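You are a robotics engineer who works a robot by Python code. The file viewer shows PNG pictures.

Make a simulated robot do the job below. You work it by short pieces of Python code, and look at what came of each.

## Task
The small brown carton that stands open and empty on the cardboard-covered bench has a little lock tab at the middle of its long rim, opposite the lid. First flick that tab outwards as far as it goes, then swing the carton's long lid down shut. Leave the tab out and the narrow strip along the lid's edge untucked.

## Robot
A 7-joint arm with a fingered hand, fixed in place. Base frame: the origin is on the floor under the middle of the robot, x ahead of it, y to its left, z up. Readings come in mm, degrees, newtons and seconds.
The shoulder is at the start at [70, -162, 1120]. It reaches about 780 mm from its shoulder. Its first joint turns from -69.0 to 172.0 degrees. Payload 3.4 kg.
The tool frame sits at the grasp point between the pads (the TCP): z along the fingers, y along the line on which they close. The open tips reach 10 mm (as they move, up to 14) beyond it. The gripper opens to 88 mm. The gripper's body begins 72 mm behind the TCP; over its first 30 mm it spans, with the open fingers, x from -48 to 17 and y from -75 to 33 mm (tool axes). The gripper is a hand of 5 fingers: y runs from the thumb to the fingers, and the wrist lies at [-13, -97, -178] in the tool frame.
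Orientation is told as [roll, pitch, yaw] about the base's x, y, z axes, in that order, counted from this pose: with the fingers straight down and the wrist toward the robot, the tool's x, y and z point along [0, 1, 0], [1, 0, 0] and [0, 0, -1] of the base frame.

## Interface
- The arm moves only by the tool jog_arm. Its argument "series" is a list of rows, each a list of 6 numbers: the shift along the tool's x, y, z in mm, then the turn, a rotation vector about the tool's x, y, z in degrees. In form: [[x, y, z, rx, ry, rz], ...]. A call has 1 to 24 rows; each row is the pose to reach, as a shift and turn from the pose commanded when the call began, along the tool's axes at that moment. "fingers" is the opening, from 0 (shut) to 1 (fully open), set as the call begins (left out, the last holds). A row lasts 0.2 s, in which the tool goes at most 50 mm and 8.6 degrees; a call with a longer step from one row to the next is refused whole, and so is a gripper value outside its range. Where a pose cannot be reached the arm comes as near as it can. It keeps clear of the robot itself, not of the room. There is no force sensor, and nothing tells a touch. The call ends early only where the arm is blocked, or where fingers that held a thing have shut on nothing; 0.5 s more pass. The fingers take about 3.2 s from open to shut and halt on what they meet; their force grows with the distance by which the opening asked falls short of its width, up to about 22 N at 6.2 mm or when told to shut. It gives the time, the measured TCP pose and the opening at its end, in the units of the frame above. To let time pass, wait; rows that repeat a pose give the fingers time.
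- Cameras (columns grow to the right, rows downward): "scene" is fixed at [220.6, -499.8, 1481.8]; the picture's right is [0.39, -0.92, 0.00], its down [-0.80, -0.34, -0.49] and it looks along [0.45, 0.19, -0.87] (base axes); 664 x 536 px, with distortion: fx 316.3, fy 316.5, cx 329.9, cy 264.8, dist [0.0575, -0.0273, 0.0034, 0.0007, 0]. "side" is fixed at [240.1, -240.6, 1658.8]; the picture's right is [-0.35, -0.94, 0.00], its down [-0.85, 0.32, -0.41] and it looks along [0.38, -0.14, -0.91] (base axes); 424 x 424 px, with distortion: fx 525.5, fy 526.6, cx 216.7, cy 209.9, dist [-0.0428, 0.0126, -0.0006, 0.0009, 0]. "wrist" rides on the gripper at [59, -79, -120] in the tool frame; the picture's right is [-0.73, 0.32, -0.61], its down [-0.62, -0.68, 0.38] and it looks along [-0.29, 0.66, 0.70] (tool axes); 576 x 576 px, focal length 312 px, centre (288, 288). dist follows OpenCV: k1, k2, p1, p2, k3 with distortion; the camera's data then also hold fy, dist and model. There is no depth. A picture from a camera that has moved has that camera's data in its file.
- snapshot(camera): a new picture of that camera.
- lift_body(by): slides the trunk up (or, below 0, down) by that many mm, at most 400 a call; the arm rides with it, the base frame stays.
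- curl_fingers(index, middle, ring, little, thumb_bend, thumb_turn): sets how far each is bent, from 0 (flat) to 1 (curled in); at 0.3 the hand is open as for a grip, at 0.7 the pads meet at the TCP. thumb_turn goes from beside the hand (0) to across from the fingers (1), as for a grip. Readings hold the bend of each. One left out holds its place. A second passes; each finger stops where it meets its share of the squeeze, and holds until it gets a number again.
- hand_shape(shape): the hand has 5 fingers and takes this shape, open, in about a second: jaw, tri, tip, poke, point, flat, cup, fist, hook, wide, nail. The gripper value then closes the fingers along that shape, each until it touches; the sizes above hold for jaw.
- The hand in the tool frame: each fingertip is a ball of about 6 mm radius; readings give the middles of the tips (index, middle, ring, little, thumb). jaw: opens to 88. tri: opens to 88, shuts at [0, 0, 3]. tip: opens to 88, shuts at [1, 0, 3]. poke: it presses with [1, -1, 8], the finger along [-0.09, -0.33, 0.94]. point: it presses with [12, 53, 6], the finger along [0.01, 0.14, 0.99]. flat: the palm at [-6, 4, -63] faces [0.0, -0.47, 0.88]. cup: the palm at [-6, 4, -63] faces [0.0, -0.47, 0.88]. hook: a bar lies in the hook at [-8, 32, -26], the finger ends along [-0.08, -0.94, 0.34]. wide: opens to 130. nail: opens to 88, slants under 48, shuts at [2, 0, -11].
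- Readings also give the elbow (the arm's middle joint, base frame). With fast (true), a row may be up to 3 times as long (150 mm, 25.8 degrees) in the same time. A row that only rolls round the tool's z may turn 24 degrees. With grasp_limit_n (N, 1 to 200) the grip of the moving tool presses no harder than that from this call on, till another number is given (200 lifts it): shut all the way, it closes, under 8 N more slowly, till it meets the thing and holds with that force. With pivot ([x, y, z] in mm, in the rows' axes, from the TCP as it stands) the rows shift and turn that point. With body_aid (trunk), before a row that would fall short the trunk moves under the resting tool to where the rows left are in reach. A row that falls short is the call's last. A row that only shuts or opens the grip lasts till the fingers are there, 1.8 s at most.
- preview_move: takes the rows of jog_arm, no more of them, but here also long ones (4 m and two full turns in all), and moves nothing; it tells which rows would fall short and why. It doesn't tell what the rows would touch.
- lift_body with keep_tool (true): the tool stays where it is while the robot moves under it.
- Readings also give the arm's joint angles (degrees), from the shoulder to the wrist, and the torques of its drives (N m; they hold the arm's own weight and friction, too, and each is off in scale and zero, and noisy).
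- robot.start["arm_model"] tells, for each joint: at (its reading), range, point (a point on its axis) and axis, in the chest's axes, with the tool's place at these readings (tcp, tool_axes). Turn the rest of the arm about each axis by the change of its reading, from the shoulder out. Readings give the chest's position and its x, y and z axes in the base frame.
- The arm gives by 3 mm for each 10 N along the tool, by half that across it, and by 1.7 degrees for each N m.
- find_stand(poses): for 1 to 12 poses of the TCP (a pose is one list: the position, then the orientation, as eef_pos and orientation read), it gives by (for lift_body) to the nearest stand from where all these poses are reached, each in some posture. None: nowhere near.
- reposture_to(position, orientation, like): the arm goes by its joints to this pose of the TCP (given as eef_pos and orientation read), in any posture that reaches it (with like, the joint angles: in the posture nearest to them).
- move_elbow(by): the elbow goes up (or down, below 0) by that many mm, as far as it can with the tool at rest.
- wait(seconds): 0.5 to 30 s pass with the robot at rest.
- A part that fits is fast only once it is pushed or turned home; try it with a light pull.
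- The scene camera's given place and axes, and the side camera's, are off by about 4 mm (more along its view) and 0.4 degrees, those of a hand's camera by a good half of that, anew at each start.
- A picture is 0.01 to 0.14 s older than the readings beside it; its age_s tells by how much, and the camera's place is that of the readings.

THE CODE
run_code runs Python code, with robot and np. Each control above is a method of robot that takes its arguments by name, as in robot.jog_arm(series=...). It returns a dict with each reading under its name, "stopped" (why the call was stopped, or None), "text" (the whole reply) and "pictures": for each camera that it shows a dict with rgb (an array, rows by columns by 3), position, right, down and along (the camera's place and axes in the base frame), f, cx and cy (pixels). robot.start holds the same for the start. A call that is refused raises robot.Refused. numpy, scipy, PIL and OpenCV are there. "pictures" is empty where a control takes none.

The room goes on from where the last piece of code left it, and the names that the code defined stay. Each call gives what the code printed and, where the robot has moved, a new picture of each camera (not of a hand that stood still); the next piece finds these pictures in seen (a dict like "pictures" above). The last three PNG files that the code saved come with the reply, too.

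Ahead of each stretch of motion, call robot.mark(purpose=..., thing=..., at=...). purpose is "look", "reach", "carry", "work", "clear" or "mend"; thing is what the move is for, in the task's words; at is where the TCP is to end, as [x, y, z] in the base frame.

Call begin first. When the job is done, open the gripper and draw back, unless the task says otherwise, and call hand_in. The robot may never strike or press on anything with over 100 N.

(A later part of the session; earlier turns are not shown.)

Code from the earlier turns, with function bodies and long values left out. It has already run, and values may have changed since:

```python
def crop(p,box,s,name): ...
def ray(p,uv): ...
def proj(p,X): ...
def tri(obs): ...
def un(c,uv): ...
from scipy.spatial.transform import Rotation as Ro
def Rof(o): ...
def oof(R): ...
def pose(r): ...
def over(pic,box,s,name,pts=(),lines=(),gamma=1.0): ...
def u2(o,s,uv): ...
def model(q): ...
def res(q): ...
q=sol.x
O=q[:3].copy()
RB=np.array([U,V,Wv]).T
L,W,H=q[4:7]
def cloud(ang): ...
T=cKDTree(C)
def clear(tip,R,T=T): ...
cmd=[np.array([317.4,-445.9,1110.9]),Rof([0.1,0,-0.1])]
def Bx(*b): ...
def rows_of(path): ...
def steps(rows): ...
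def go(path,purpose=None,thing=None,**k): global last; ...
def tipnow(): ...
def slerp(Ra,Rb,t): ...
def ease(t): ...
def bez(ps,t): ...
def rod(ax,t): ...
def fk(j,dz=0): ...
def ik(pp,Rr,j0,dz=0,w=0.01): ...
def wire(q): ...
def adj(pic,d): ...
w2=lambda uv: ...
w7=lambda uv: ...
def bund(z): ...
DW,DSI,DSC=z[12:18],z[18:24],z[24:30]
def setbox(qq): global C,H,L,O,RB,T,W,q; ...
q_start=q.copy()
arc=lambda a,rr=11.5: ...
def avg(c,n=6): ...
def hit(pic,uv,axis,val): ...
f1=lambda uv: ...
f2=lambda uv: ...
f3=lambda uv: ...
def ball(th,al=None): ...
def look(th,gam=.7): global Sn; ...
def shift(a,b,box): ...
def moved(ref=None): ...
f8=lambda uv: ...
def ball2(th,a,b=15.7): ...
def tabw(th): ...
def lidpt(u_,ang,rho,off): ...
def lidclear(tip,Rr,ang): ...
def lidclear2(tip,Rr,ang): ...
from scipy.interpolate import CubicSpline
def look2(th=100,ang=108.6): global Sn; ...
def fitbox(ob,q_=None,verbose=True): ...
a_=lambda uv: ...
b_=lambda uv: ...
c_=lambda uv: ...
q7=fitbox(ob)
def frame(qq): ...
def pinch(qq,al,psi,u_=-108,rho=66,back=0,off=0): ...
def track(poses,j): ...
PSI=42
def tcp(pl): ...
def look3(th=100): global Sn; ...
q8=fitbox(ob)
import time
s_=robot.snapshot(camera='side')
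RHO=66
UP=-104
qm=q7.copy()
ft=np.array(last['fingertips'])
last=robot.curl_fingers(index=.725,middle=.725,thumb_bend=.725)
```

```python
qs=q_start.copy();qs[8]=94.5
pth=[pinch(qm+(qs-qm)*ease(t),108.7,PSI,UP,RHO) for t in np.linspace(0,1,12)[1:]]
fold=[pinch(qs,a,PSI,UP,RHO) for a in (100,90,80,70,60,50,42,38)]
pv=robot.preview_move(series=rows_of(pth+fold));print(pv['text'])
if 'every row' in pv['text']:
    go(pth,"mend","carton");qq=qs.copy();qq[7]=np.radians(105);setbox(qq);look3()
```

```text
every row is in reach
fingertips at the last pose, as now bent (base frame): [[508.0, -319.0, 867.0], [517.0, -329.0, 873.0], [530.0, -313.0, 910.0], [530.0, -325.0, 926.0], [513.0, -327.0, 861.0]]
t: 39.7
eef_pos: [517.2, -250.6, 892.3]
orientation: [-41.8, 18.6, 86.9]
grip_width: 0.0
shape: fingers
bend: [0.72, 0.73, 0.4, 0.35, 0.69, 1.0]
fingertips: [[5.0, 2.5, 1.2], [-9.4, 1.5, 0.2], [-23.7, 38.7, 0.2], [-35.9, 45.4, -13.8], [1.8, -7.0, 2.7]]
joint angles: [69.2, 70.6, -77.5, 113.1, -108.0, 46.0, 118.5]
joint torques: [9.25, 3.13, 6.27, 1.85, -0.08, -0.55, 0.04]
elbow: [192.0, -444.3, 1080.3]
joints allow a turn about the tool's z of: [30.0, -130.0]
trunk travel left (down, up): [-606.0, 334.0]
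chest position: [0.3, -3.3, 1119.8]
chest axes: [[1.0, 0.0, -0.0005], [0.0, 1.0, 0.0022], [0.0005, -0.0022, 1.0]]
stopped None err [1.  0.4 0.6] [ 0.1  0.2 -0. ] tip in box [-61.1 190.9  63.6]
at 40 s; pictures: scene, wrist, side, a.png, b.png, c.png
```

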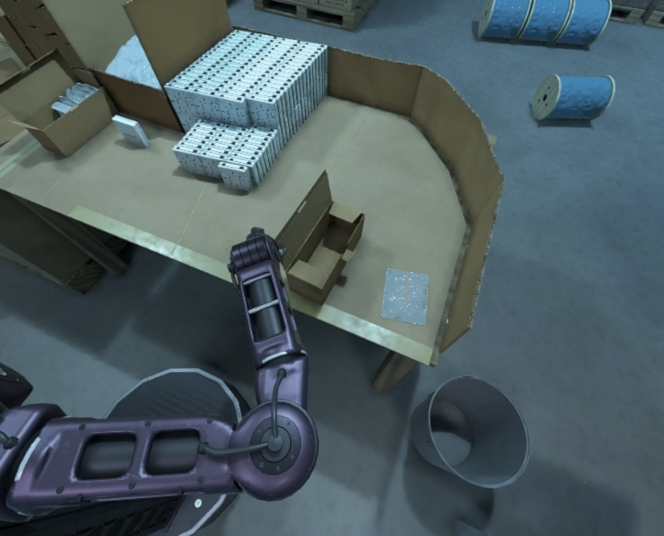

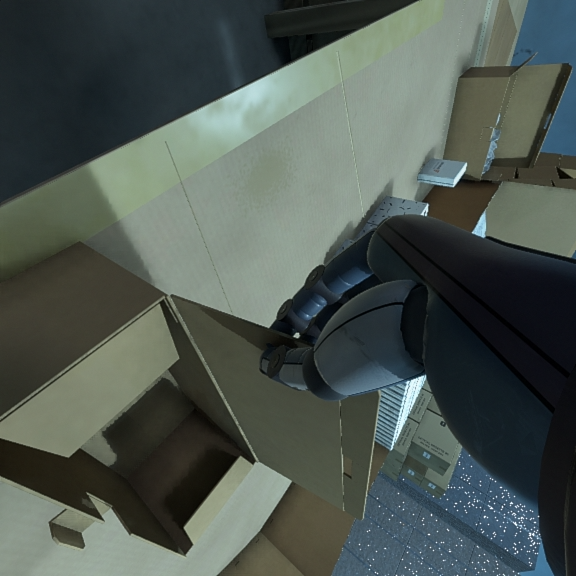

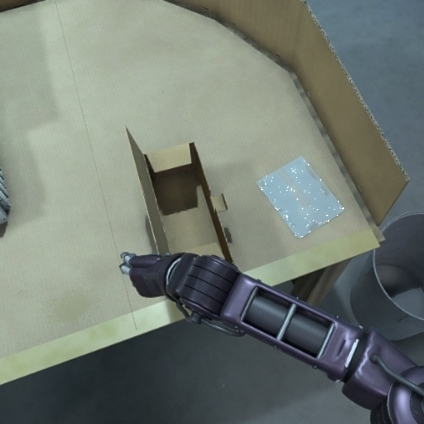

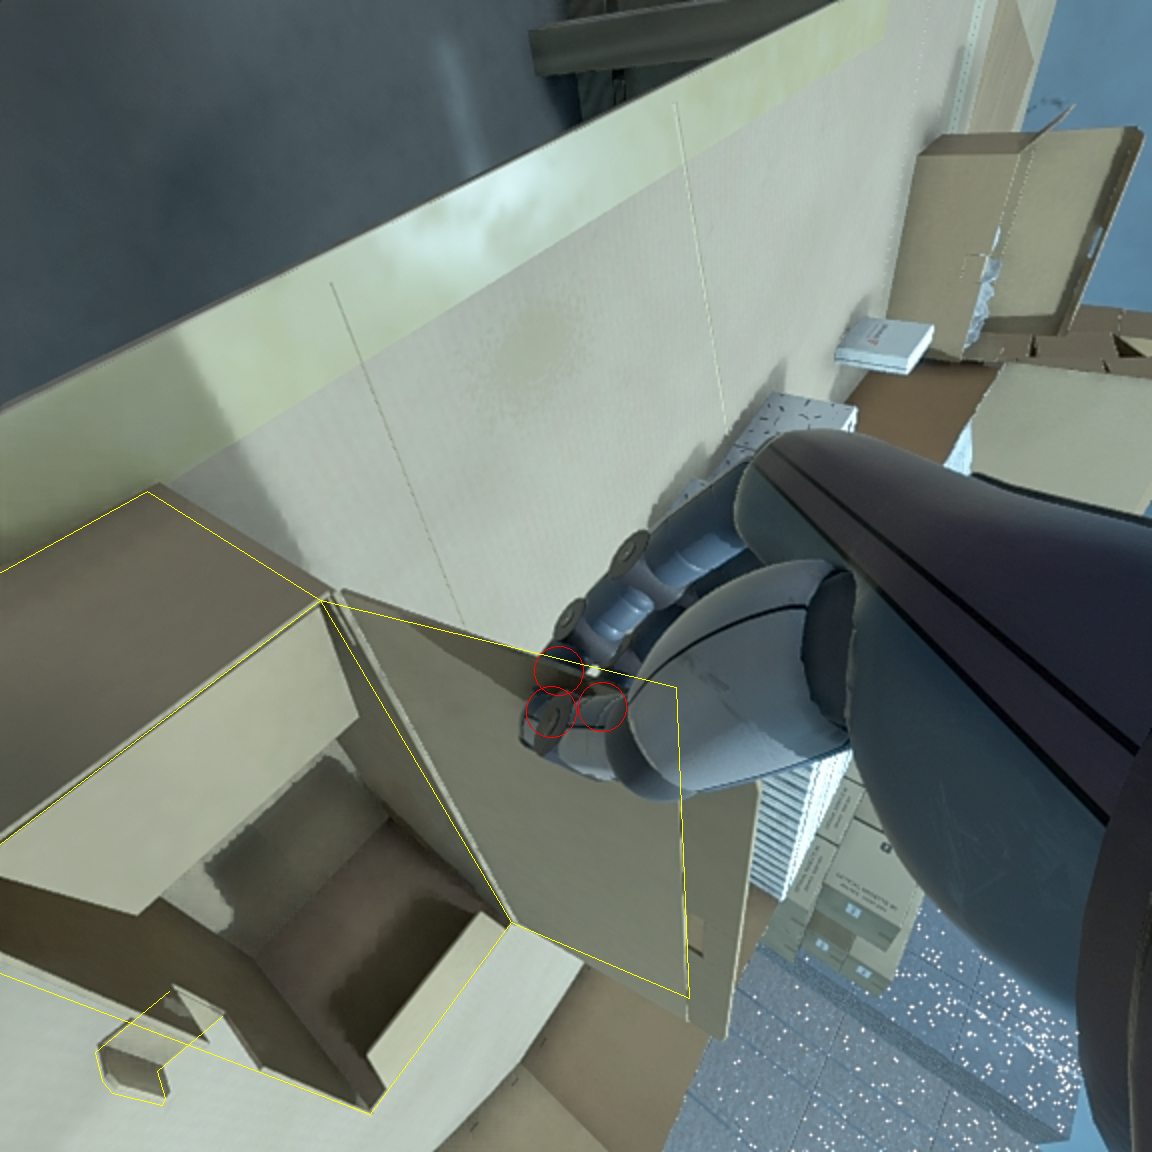

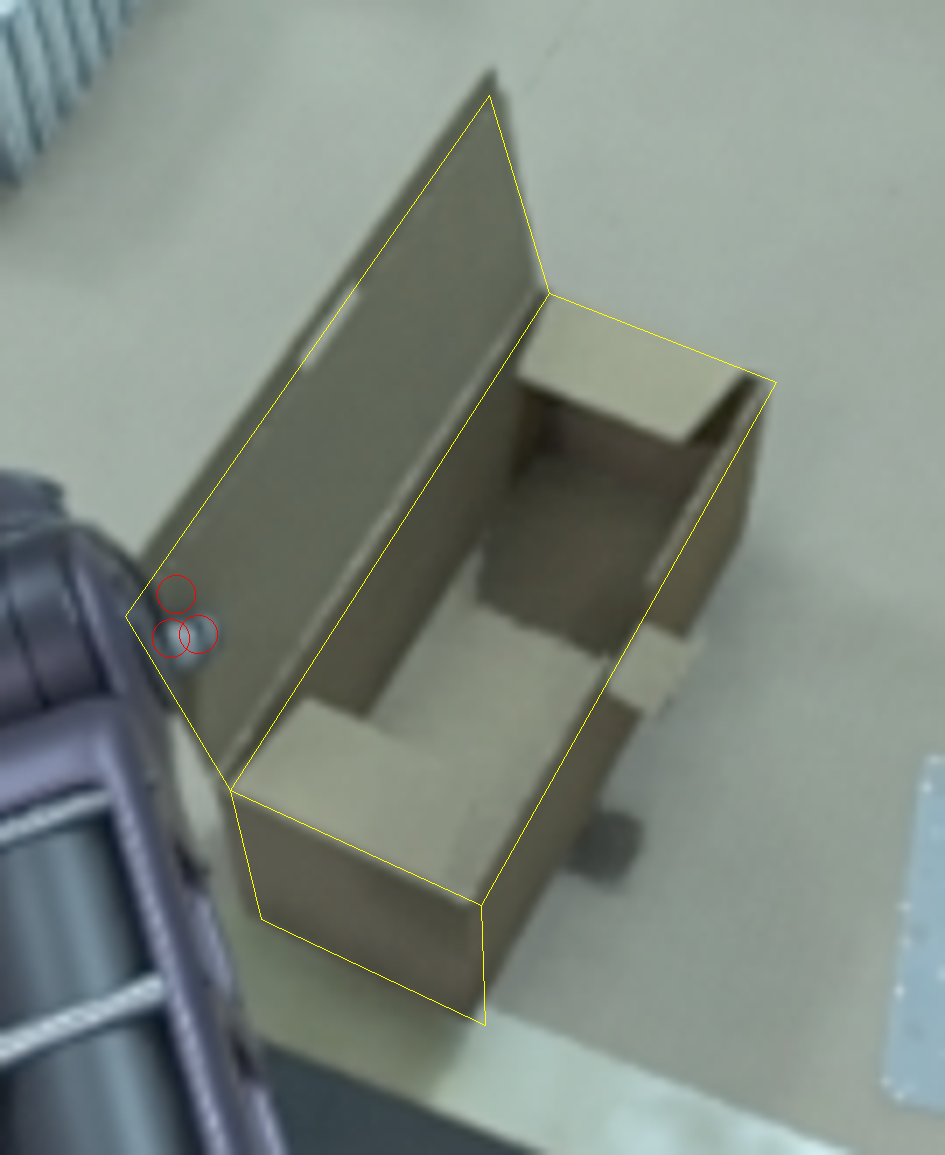

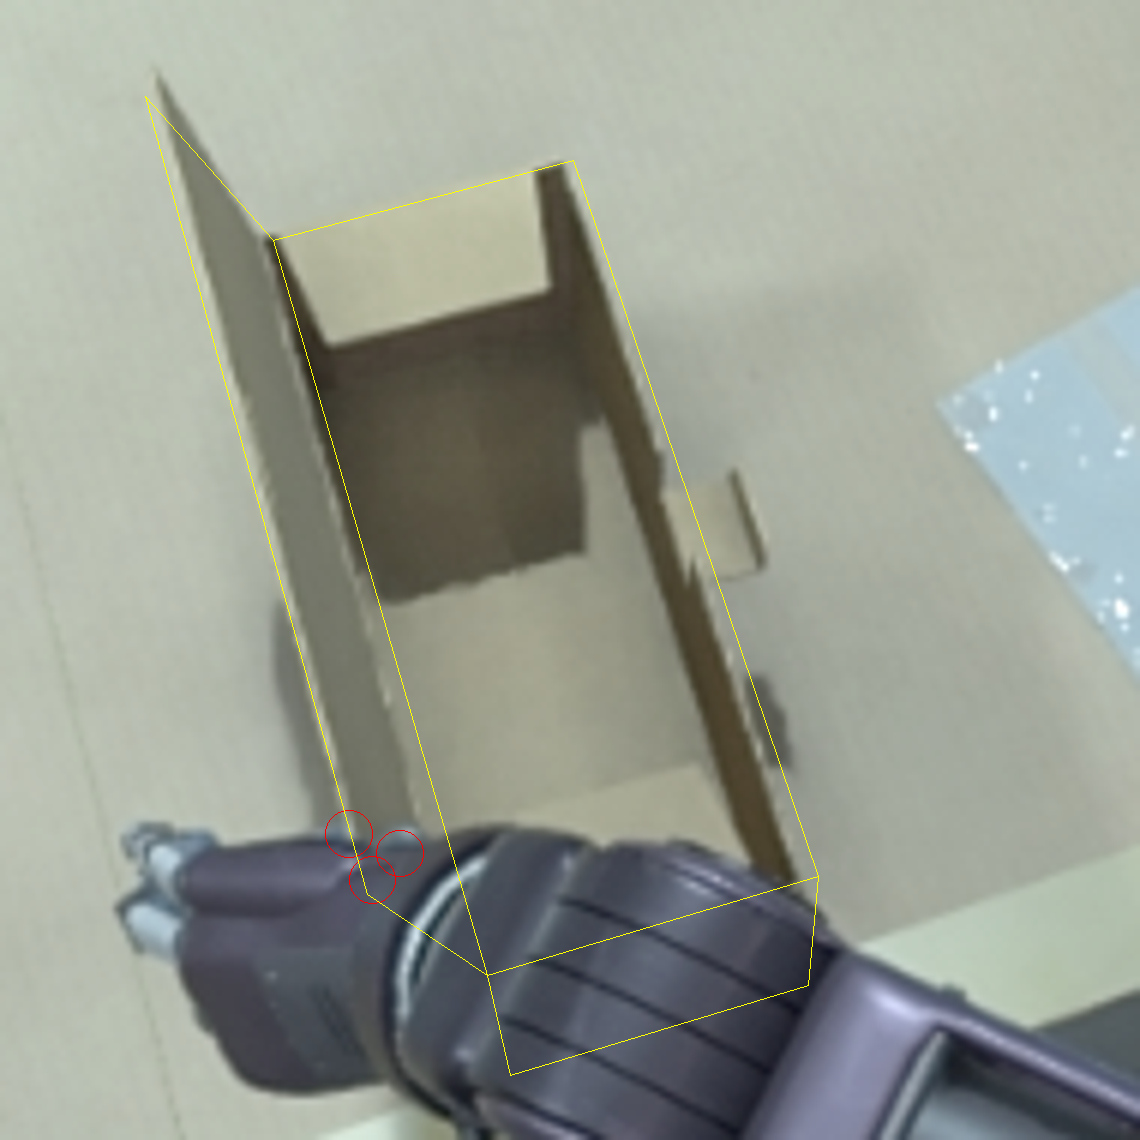

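```python
s6=lambda uv:u2((100,115),6,uv);c7=lambda uv:u2((255,160),7,uv)
ob=[(k,Sn['wrist'],w2(uv),2) for k,uv in dict(NL=(336,590),FR=(372,1113),bNL=(161,483),foldF=(688,1023)).items()]
ob+=[('FR',Sn['side'],s6((563,161)),1),('FL',Sn['side'],s6((267,238)),1),('FR',Sn['scene'],c7((768,379)),1),('NR',Sn['scene'],c7((476,904)),1),('bNR',Sn['scene'],c7((475,1021)),1)]
q9=fitbox(ob);setbox(q9);S9=Sn
Hp=Bx(0,W,0.5);pa,Ra=cmd[0].copy(),cmd[1].copy()
def swing(d):
    M=Ro.from_rotvec(RB[:,0]*np.radians(d)).as_matrix();return Hp+M@(pa-Hp),M@Ra
print([(RB.T@(swing(d)[0]-O)).round(1) for d in (0,25,68)])
f1_=[swing(d) for d in (3,8,14,20,25)];f2_=[swing(d) for d in (29,35,42,49,56,62,66,68)]
pv=robot.preview_move(series=rows_of(f1_+f2_));print(pv['text'])
if 'every row' in pv['text']:
    go(f1_,"work","long lid")
    sh,cc=shift(S9['side'],avg('side',1),(183,137,203,160));print('far corner shift px',sh,cc)
    a_now=76
    if np.linalg.norm(sh)<6 and cc>.8:
        go(f2_,"work","long lid");a_now=35
    q[7]=np.radians(a_now);look3()
```

```text
O [ 613.5 -369.4] yaw,lid [-3.7 98.1] centre moved [0.3 3.3] turned -0.6 res [-0.2  0.3  0.4 -0.9 -0.1  0.8 -1.  -0.4  0.8  0.3 -0.   0.4  0.5  0.2 -1.1 -0.4 -0.1  0. ]
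[array([-104.8,  111.8,   63. ]), array([-104.8,   83.8,   64.3]), array([-104.8,   43.3,   39.5])]
every row is in reach
fingertips at the last pose, as now bent (base frame): [[509.0, -315.0, 867.0], [518.0, -324.0, 873.0], [529.0, -307.0, 908.0], [529.0, -317.0, 925.0], [513.0, -322.0, 861.0]]
t: 41.4
eef_pos: [514.7, -279.1, 892.8]
orientation: [-42.3, -6.4, 86.8]
grip_width: 0.0
shape: fingers
bend: [0.72, 0.73, 0.4, 0.35, 0.69, 1.0]
fingertips: [[5.0, 2.5, 1.2], [-9.4, 1.5, 0.2], [-23.7, 38.7, 0.2], [-35.9, 45.4, -13.8], [-0.5, -6.7, 3.1]]
joint angles: [56.3, 77.6, -69.8, 101.4, -55.4, 30.3, 75.1]
joint torques: [7.71, 6.32, 6.08, 1.67, 0.25, -0.46, 0.11]
elbow: [153.1, -457.1, 1078.4]
joints allow a turn about the tool's z of: [140.0, -180.0]
trunk travel left (down, up): [-606.0, 334.0]
chest position: [0.2, -3.5, 1119.8]
chest axes: [[1.0, 0.0, -0.0004], [0.0, 1.0, 0.0023], [0.0004, -0.0023, 1.0]]
stopped None err [ 0.3 -0.1 -0.2] [ 0.1 -0.1 -0. ] tip in box [-104.5   83.7   64.1]
far corner shift px [-0.69 -0.13] 0.997
t: 43.3
eef_pos: [512.8, -318.3, 868.1]
orientation: [-43.0, -49.5, 87.3]
grip_width: 0.0
shape: fingers
bend: [0.72, 0.73, 0.4, 0.35, 0.69, 1.0]
fingertips: [[5.0, 2.5, 1.2], [-9.4, 1.5, 0.2], [-23.7, 38.7, 0.2], [-35.9, 45.4, -13.8], [-0.5, -6.7, 3.1]]
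joint angles: [29.8, 65.2, -50.1, 66.0, 4.3, 64.0, 34.0]
joint torques: [8.37, 9.4, 5.04, 1.73, 0.66, 0.16, 0.05]
elbow: [157.0, -431.8, 996.2]
joints allow a turn about the tool's z of: [80.0, -210.0]
trunk travel left (down, up): [-606.0, 334.0]
chest position: [0.1, -3.7, 1119.8]
chest axes: [[1.0, 0.0, -0.0004], [0.0, 1.0, 0.0025], [0.0004, -0.0025, 1.0]]
stopped None err [ 1.1  1.1 -0.1] [ 0.2 -0.1  0. ] tip in box [-103.8   44.4   39.4]
at 43 s; pictures: scene, wrist, side, a.png, b.png, c.png
```

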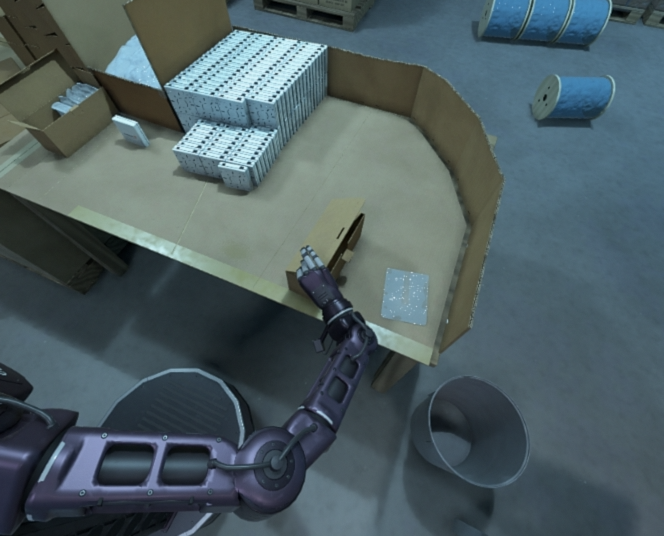

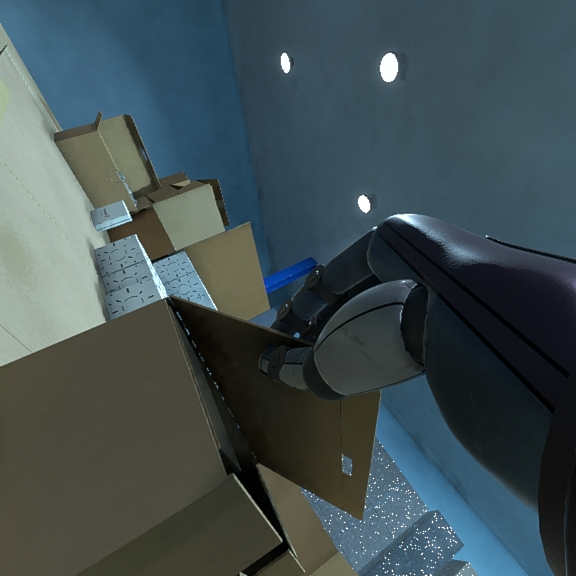

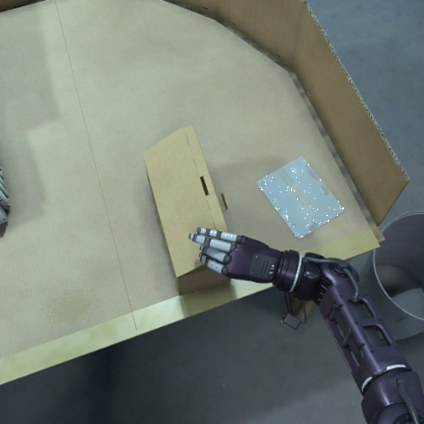

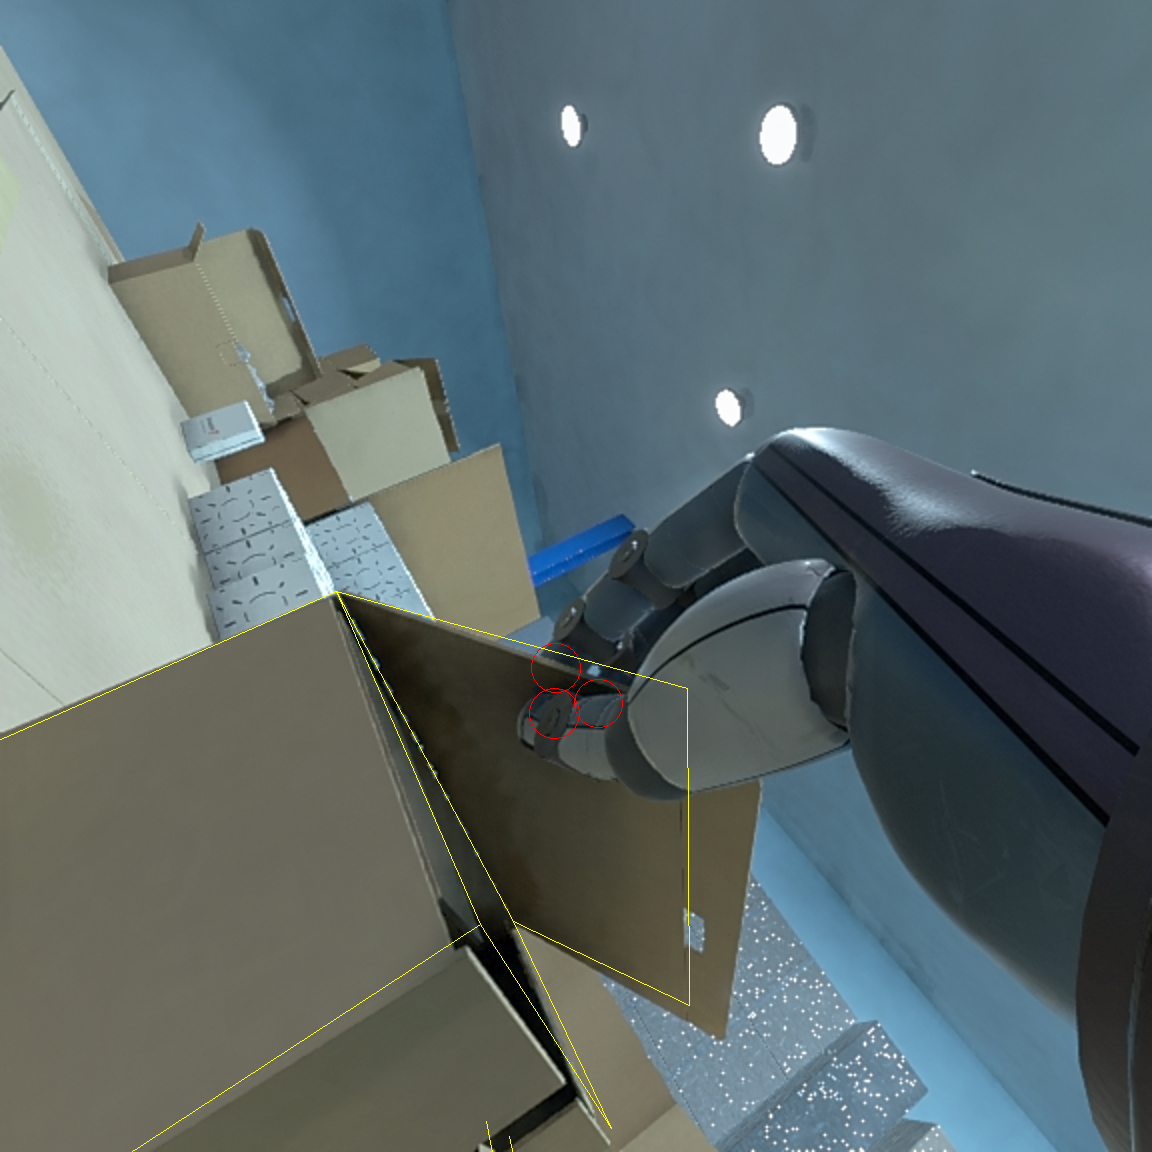

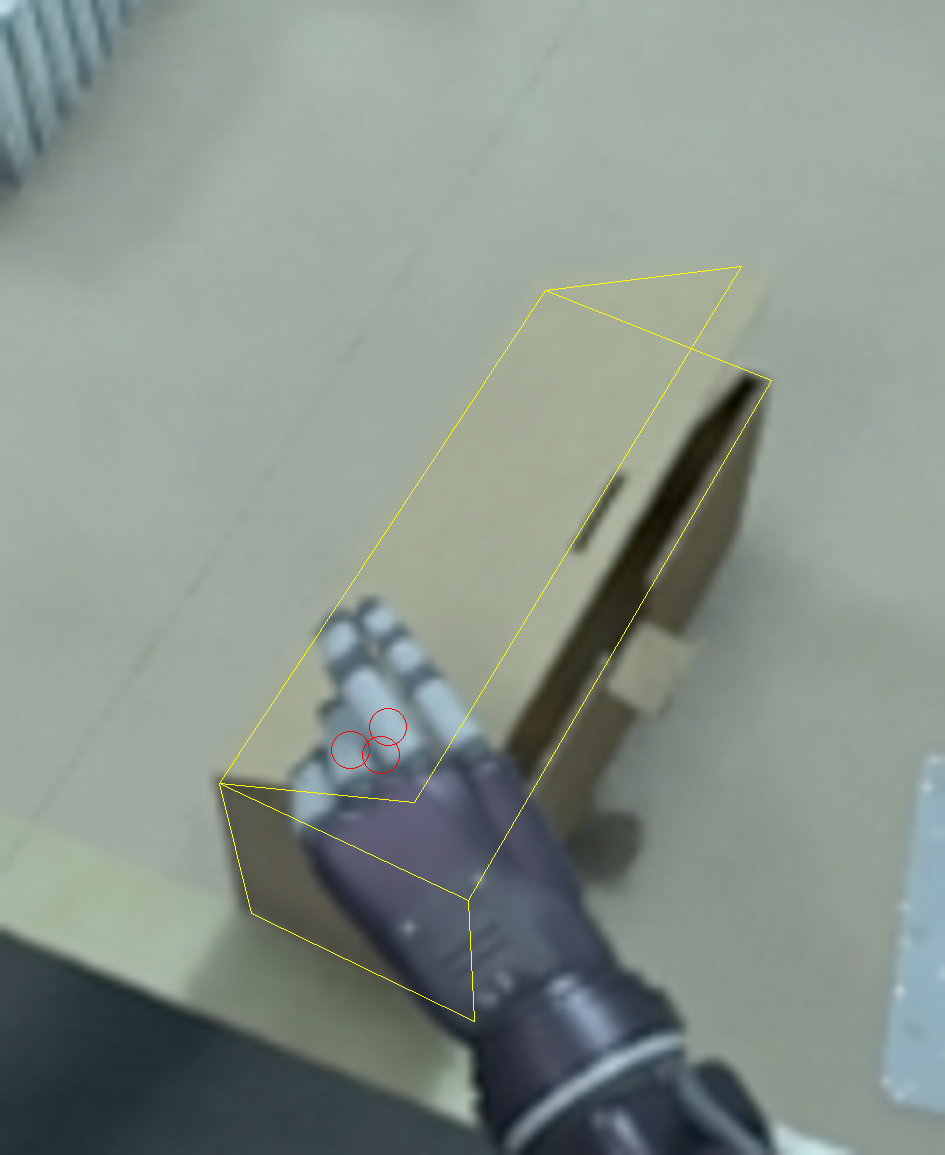

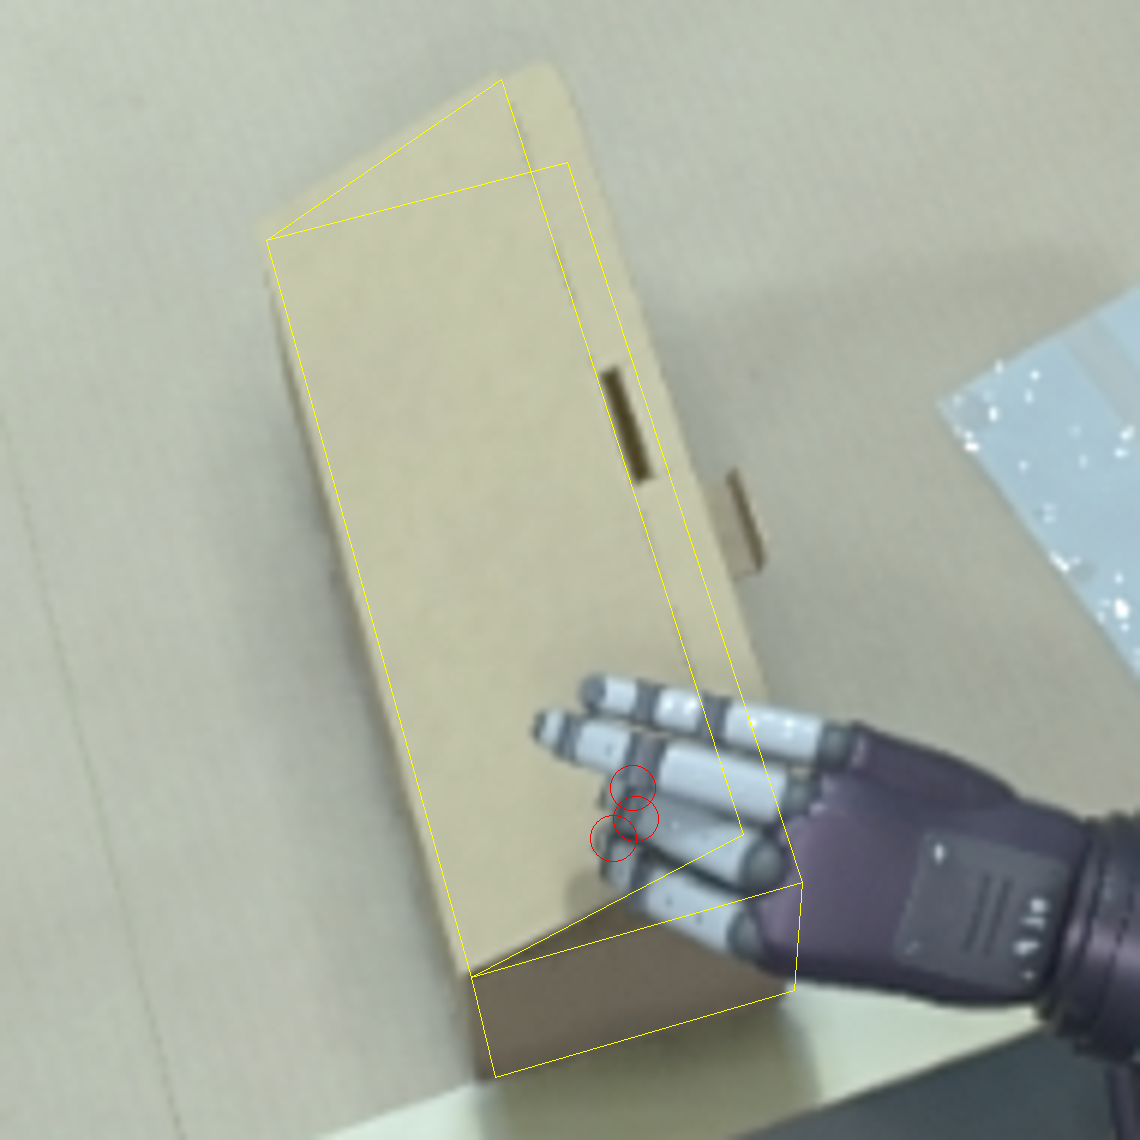

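```python
robot.mark(purpose="clear",thing="long lid",at=(cmd[0]-RB[:,0]*35).round(1).tolist())
last=robot.curl_fingers(index=.62,middle=.62,thumb_bend=.61);print(last['text'])
q[7]=np.radians(32);look3()
```

```text
t: 44.4
eef_pos: [512.9, -318.3, 868.1]
orientation: [-43.1, -49.3, 87.2]
grip_width: 16.8
shape: fingers
bend: [0.63, 0.62, 0.4, 0.35, 0.61, 1.0]
fingertips: [[5.7, 14.0, 2.8], [-10.4, 14.9, 2.8], [-23.7, 38.7, 0.2], [-35.9, 45.4, -13.8], [-0.4, -17.5, 2.8]]
joint angles: [29.8, 65.2, -50.1, 66.1, 4.3, 63.9, 34.0]
joint torques: [7.51, 9.56, 5.3, 1.42, 0.7, 0.27, 0.03]
elbow: [157.0, -431.8, 996.2]
trunk travel left (down, up): [-606.0, 334.0]
chest position: [0.1, -3.7, 1119.8]
chest axes: [[1.0, 0.0, -0.0004], [0.0, 1.0, 0.0025], [0.0004, -0.0025, 1.0]]
at 44 s; pictures: scene, wrist, side, a.png, b.png, c.png
```

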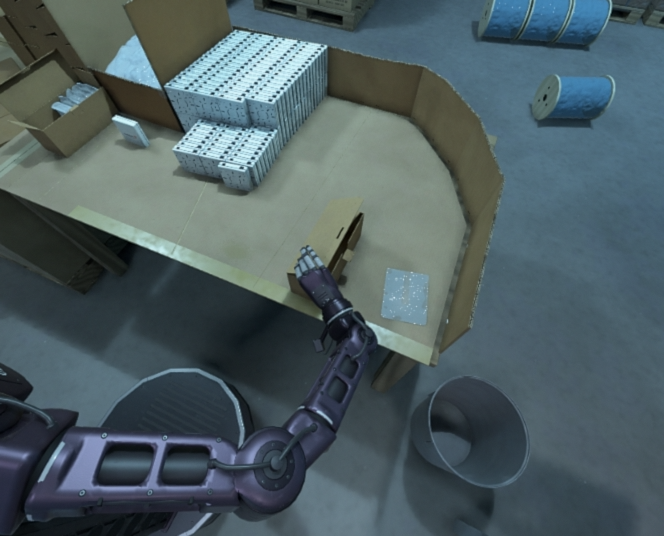

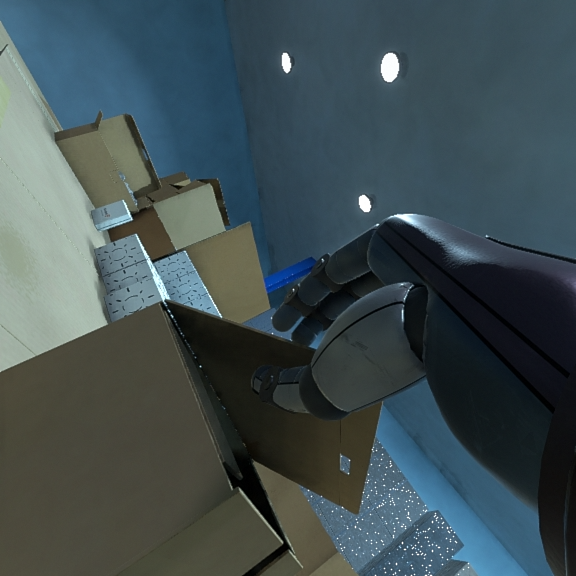

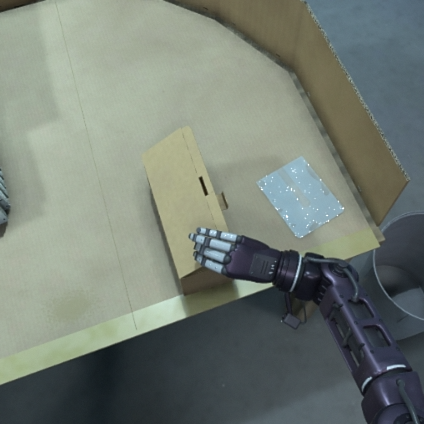

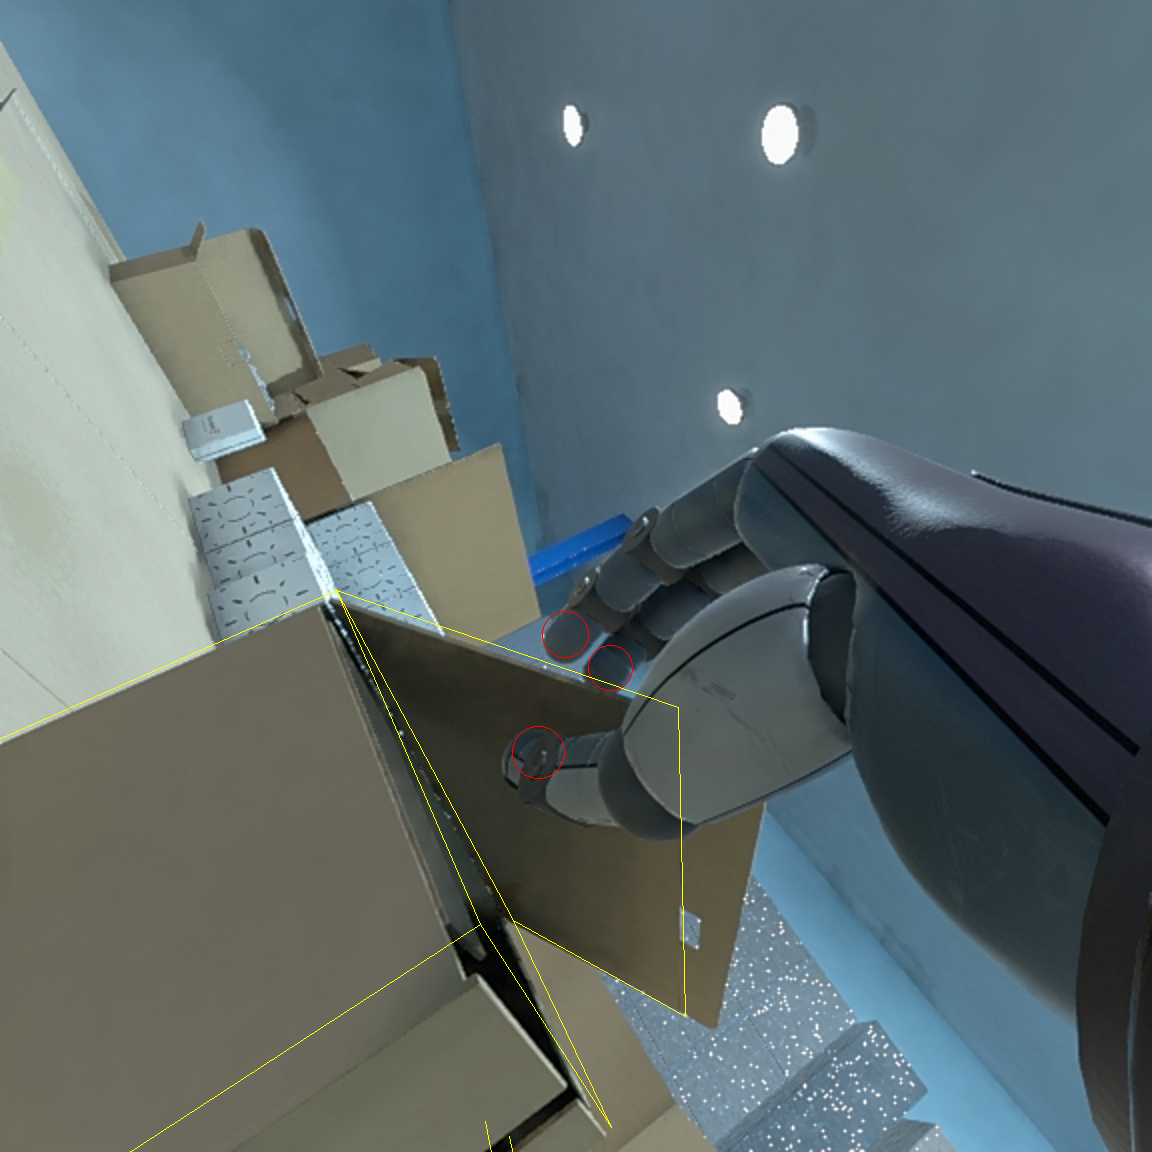

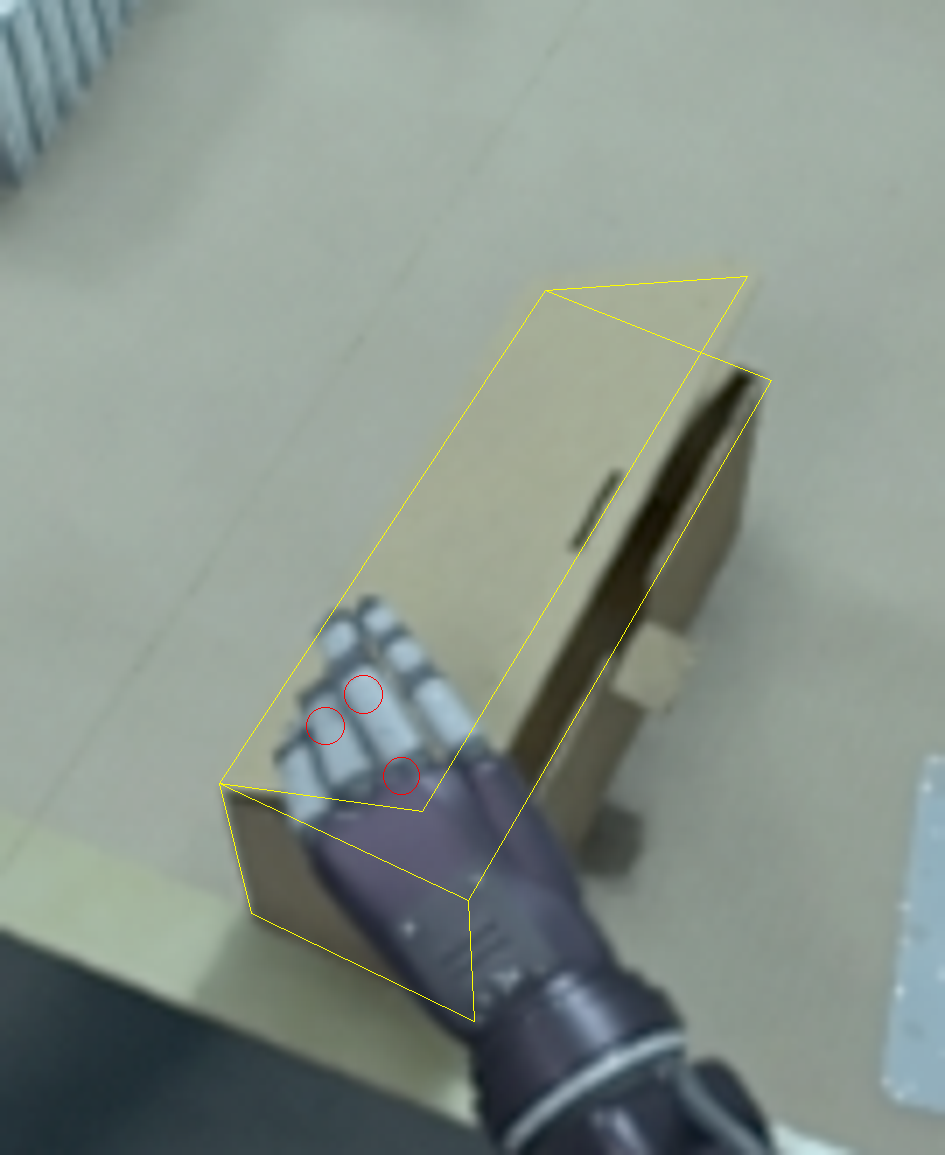

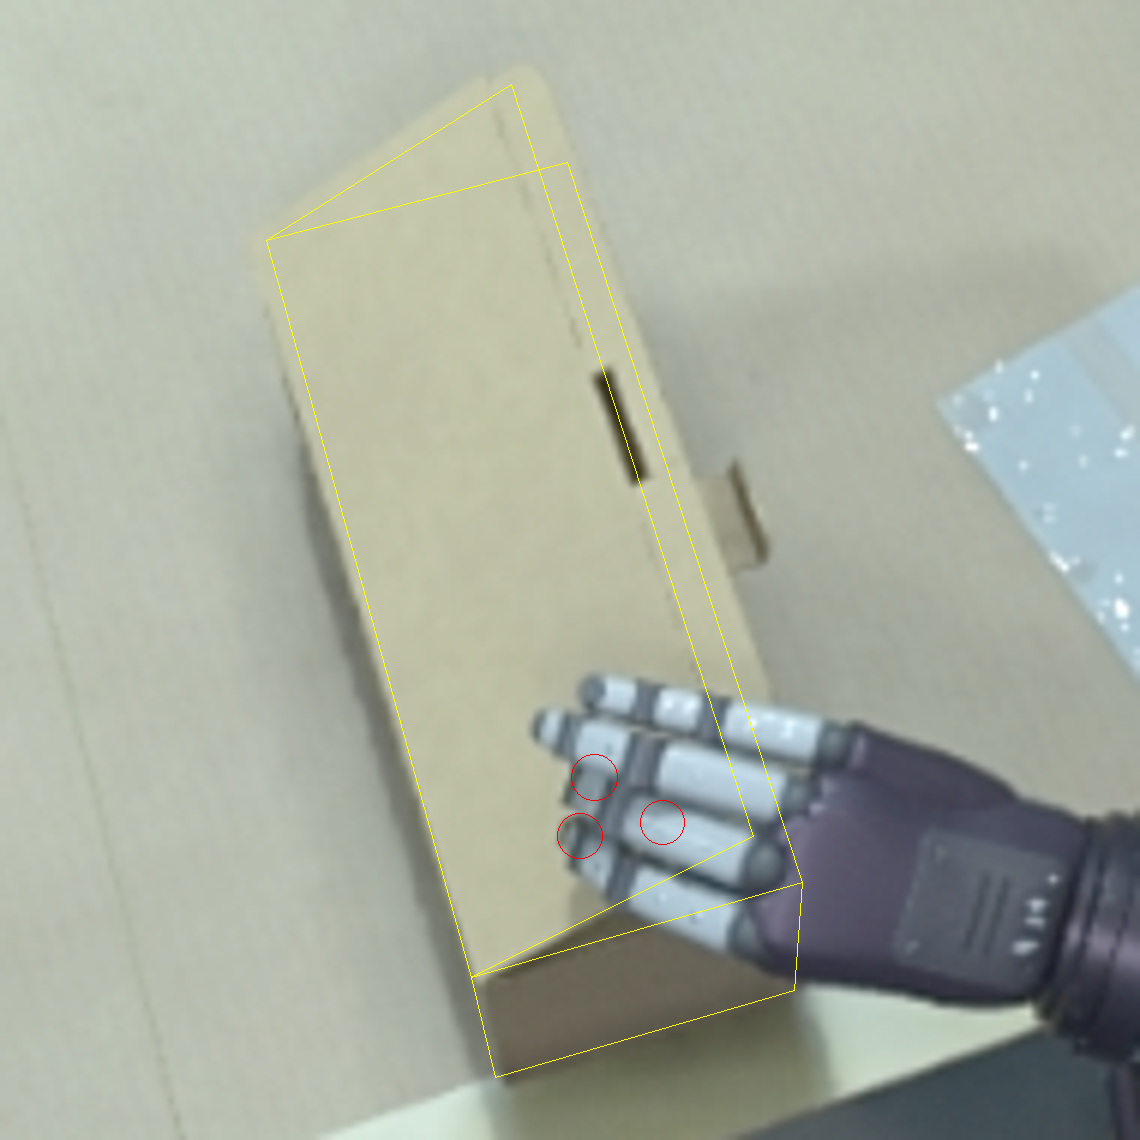

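```python
ob=[(k,Sn['wrist'],w2(uv),2) for k,uv in dict(NL=(326,602),FR=(606,1135),NR=(465,980),foldF=(680,1013)).items()]
ob+=[('foldF',Sn['side'],s6((488,78)),1),('FL',Sn['side'],s6((253,240)),1),('bNL',Sn['side'],s6((503,1085)),1),('bNR',Sn['side'],s6((800,988)),1),('FR',Sn['scene'],c7((764,374)),1),('bNL',Sn['scene'],c7((255,918)),1),('NL',Sn['scene'],c7((224,790)),1)]
q10=fitbox(ob);setbox(q10)
TIP=np.array([-0.4,-17.5,2.8])
hand=np.array([[-.4,-17.5,2.8,6.5],[2,-27,-5,7],[2,-33,-14,8.5],[3,-37,-28,9],[3,-38,-42,12],[4,-32,-62,15],[5,-25,-82,16],
 [5.7,14,2.8,6],[-10,15,2.8,6],[6,26,-14,7],[-9,26,-14,7],[7,31,-36,8],[-9,31,-36,8],[-23.7,38.7,0,6],[-36,45,-14,6],
 [3,0,-82,18],[-15,0,-82,18],[-31,0,-82,18],[-15,-22,-95,19],[-31,-22,-95,19],[-13,-70,-143,42],[62,-87,-128,24]],float)
t0=RB.T@(tipnow()-O);print(t0.round(1))
R_up=pinch(q10,92,40)[1];R_dn=pinch(q10,74,40)[1];Rn=cmd[1].copy()
la=np.degrees(q10[7]);te=RB.T@(lidpt(-97,la,68,19)-O);print(te)
key=np.array([t0,t0+[-12,-1,0.5],t0+[-30,-2,3],t0+[-42,0,16],[-136,40,te[2]-4],[-118,46,te[2]+4],te])
cs_=CubicSpline([0,2,4,6,8.5,11,14],key,bc_type='natural')
p_o=[(Bx(*cs_(t)),slerp(Rn,R_up,ease(np.clip((t-3)/11,0,1)))) for t in range(1,15)]
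for tp,Rr in p_o: print((RB.T@(tp-O)).round(),[round(x) for x in clear(tp,Rr,T)])
an=[la+1,la-4,la-10,la-16,11,6,2.5,.8,0]
p_p=[(lidpt(-97,a,68,8.0),slerp(R_up,R_dn,1-a/(la+1))) for a in an]
def lc(tp,Rr,a):
    pp=(tp+(hand[1:,:3]-TIP)@Rr.T-O)@RB;t=np.radians(a)
    rho=-(pp[:,1]-W)*np.cos(t)+pp[:,2]*np.sin(t);off=(pp[:,1]-W)*np.sin(t)+pp[:,2]*np.cos(t)
    d=np.sqrt(np.maximum(abs(pp[:,0])-L/2,0)**2+(rho-np.clip(rho,0,113))**2+off**2)-hand[1:,3]-1.5
    return round(d.min()),int(d.argmin())+1,round(d[6:].min())
print([lc(tp,Rr,a) for (tp,Rr),a in zip(p_p,an)],steps(rows_of(p_o+p_p)))
print(robot.preview_move(series=rows_of(p_o+p_p))['text'])
```

```text
O [ 615. -371.] yaw,lid [-2. 33.] centre moved [0.4 1.7] turned 1.1 res [ 3.3 -0.8  0.7 -3.   7.7 -5.3  1.  -1.   2.1  0.6  1.4  1.   1.7 -1.5  1.5 -1.2  0.6  0.3  1.   0.5  1.   0.4]
[-103.    37.8   25.1]
[-97.          48.28002425  52.98146304]
[-108.   37.   25.] [4, 0]
[-115.   37.   26.] [4, 0]
[-124.   36.   26.] [4, 0]
[-133.   36.   28.] [8, 0]
[-141.   37.   34.] [14, 0]
[-145.   38.   41.] [18, 0]
[-144.   39.   45.] [18, 0]
[-139.   39.   48.] [14, 0]
[-133.   41.   51.] [11, 0]
[-125.   44.   54.] [11, 1]
[-118.   46.   57.] [12, 1]
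[-111.   47.   57.] [13, 1]
[-104.   48.   56.] [13, 1]
[-97.  48.  53.] [11, 1]
[(-2, 1, 14), (-1, 1, 13), (-1, 1, 11), (0, 1, 10), (0, 1, 8), (1, 1, 7), (1, 1, 6), (1, 1, 6), (1, 1, 5)] (np.float64(9.815919773510783), np.float64(6.988816350828772))
every row is in reach
fingertips at the last pose, as now bent (base frame): [[516.0, -309.0, 842.0], [528.0, -311.0, 851.0], [536.0, -292.0, 868.0], [537.0, -291.0, 888.0], [519.0, -340.0, 836.0]]
at 44 s; pictures: scene, wrist, side
```

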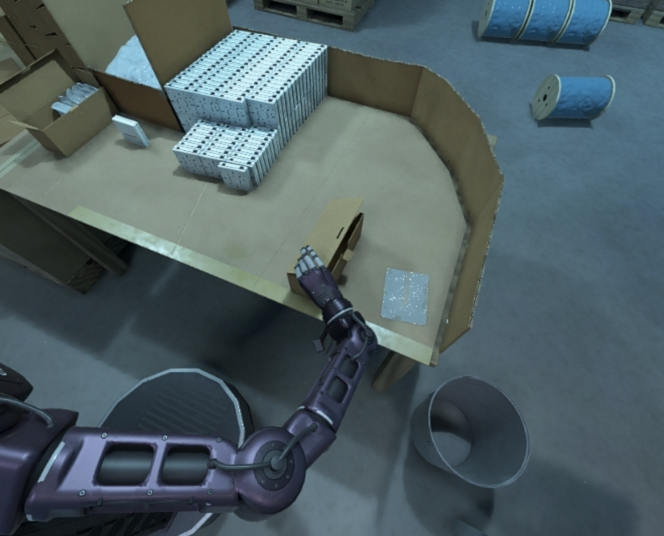

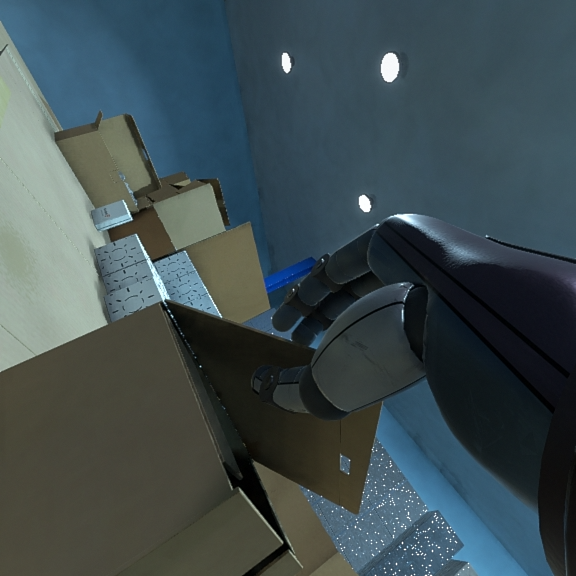

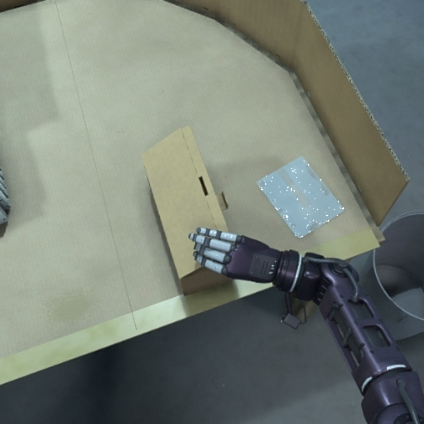

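```python
p_p=[(lidpt(-97,a,67+2*a/la,8.0),slerp(R_up,R_dn,1-a/(la+1))) for a in an]
go(p_o,"reach","long lid")
sh,cc=shift(Sn['side'],avg('side',1),(196,172,214,198));print('slot shift',sh,cc)
if np.linalg.norm(sh)<3:
    go(p_p,"work","long lid");q[7]=0
look3()
```

```text
t: 47.6
eef_pos: [517.8, -302.5, 882.2]
orientation: [-40.0, 1.8, 88.0]
grip_width: 16.4
shape: fingers
bend: [0.63, 0.62, 0.4, 0.35, 0.62, 1.0]
fingertips: [[5.7, 14.0, 2.8], [-10.4, 14.9, 2.8], [-23.7, 38.7, 0.2], [-35.9, 45.4, -13.8], [-0.4, -17.5, 2.8]]
joint angles: [52.0, 75.4, -61.3, 98.0, -68.4, 39.6, 81.6]
joint torques: [7.91, 6.77, 5.91, 1.73, 0.38, -0.62, 0.07]
elbow: [157.8, -454.5, 1070.0]
joints allow a turn about the tool's z of: [30.0, -170.0]
trunk travel left (down, up): [-606.0, 334.0]
chest position: [0.1, -3.6, 1119.8]
chest axes: [[1.0, 0.0, -0.0004], [0.0, 1.0, 0.0024], [0.0004, -0.0024, 1.0]]
stopped None err [-0.5 -0.8 -0.8] [ 0.2 -0.   0. ] tip in box [-97.5  47.5  52.2]
slot shift [-0.    0.01] 1.0
t: 50.0
eef_pos: [518.6, -322.0, 843.7]
orientation: [-40.0, -15.9, 88.2]
grip_width: 15.9
shape: fingers
bend: [0.63, 0.62, 0.4, 0.35, 0.61, 1.0]
fingertips: [[5.7, 14.0, 2.8], [-10.4, 14.9, 2.8], [-23.7, 38.7, 0.2], [-35.9, 45.4, -13.8], [-1.1, -15.6, 2.0]]
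joint angles: [36.5, 70.8, -51.3, 80.4, -33.9, 45.8, 49.9]
joint torques: [7.58, 8.92, 4.88, 1.49, 0.32, -0.03, 0.14]
elbow: [157.1, -447.7, 1032.0]
joints allow a turn about the tool's z of: [160.0, -200.0]
trunk travel left (down, up): [-606.0, 334.0]
chest position: [-0.1, -3.5, 1119.8]
chest axes: [[1.0, 0.0, -0.0002], [0.0, 1.0, 0.0023], [0.0002, -0.0023, 1.0]]
stopped None err [1.1 1.3 0.4] [-0.1  0.   0.2] tip in box [-95.9  29.2   8.4]
at 50 s; pictures: scene, wrist, side, a.png, b.png, c.png
```

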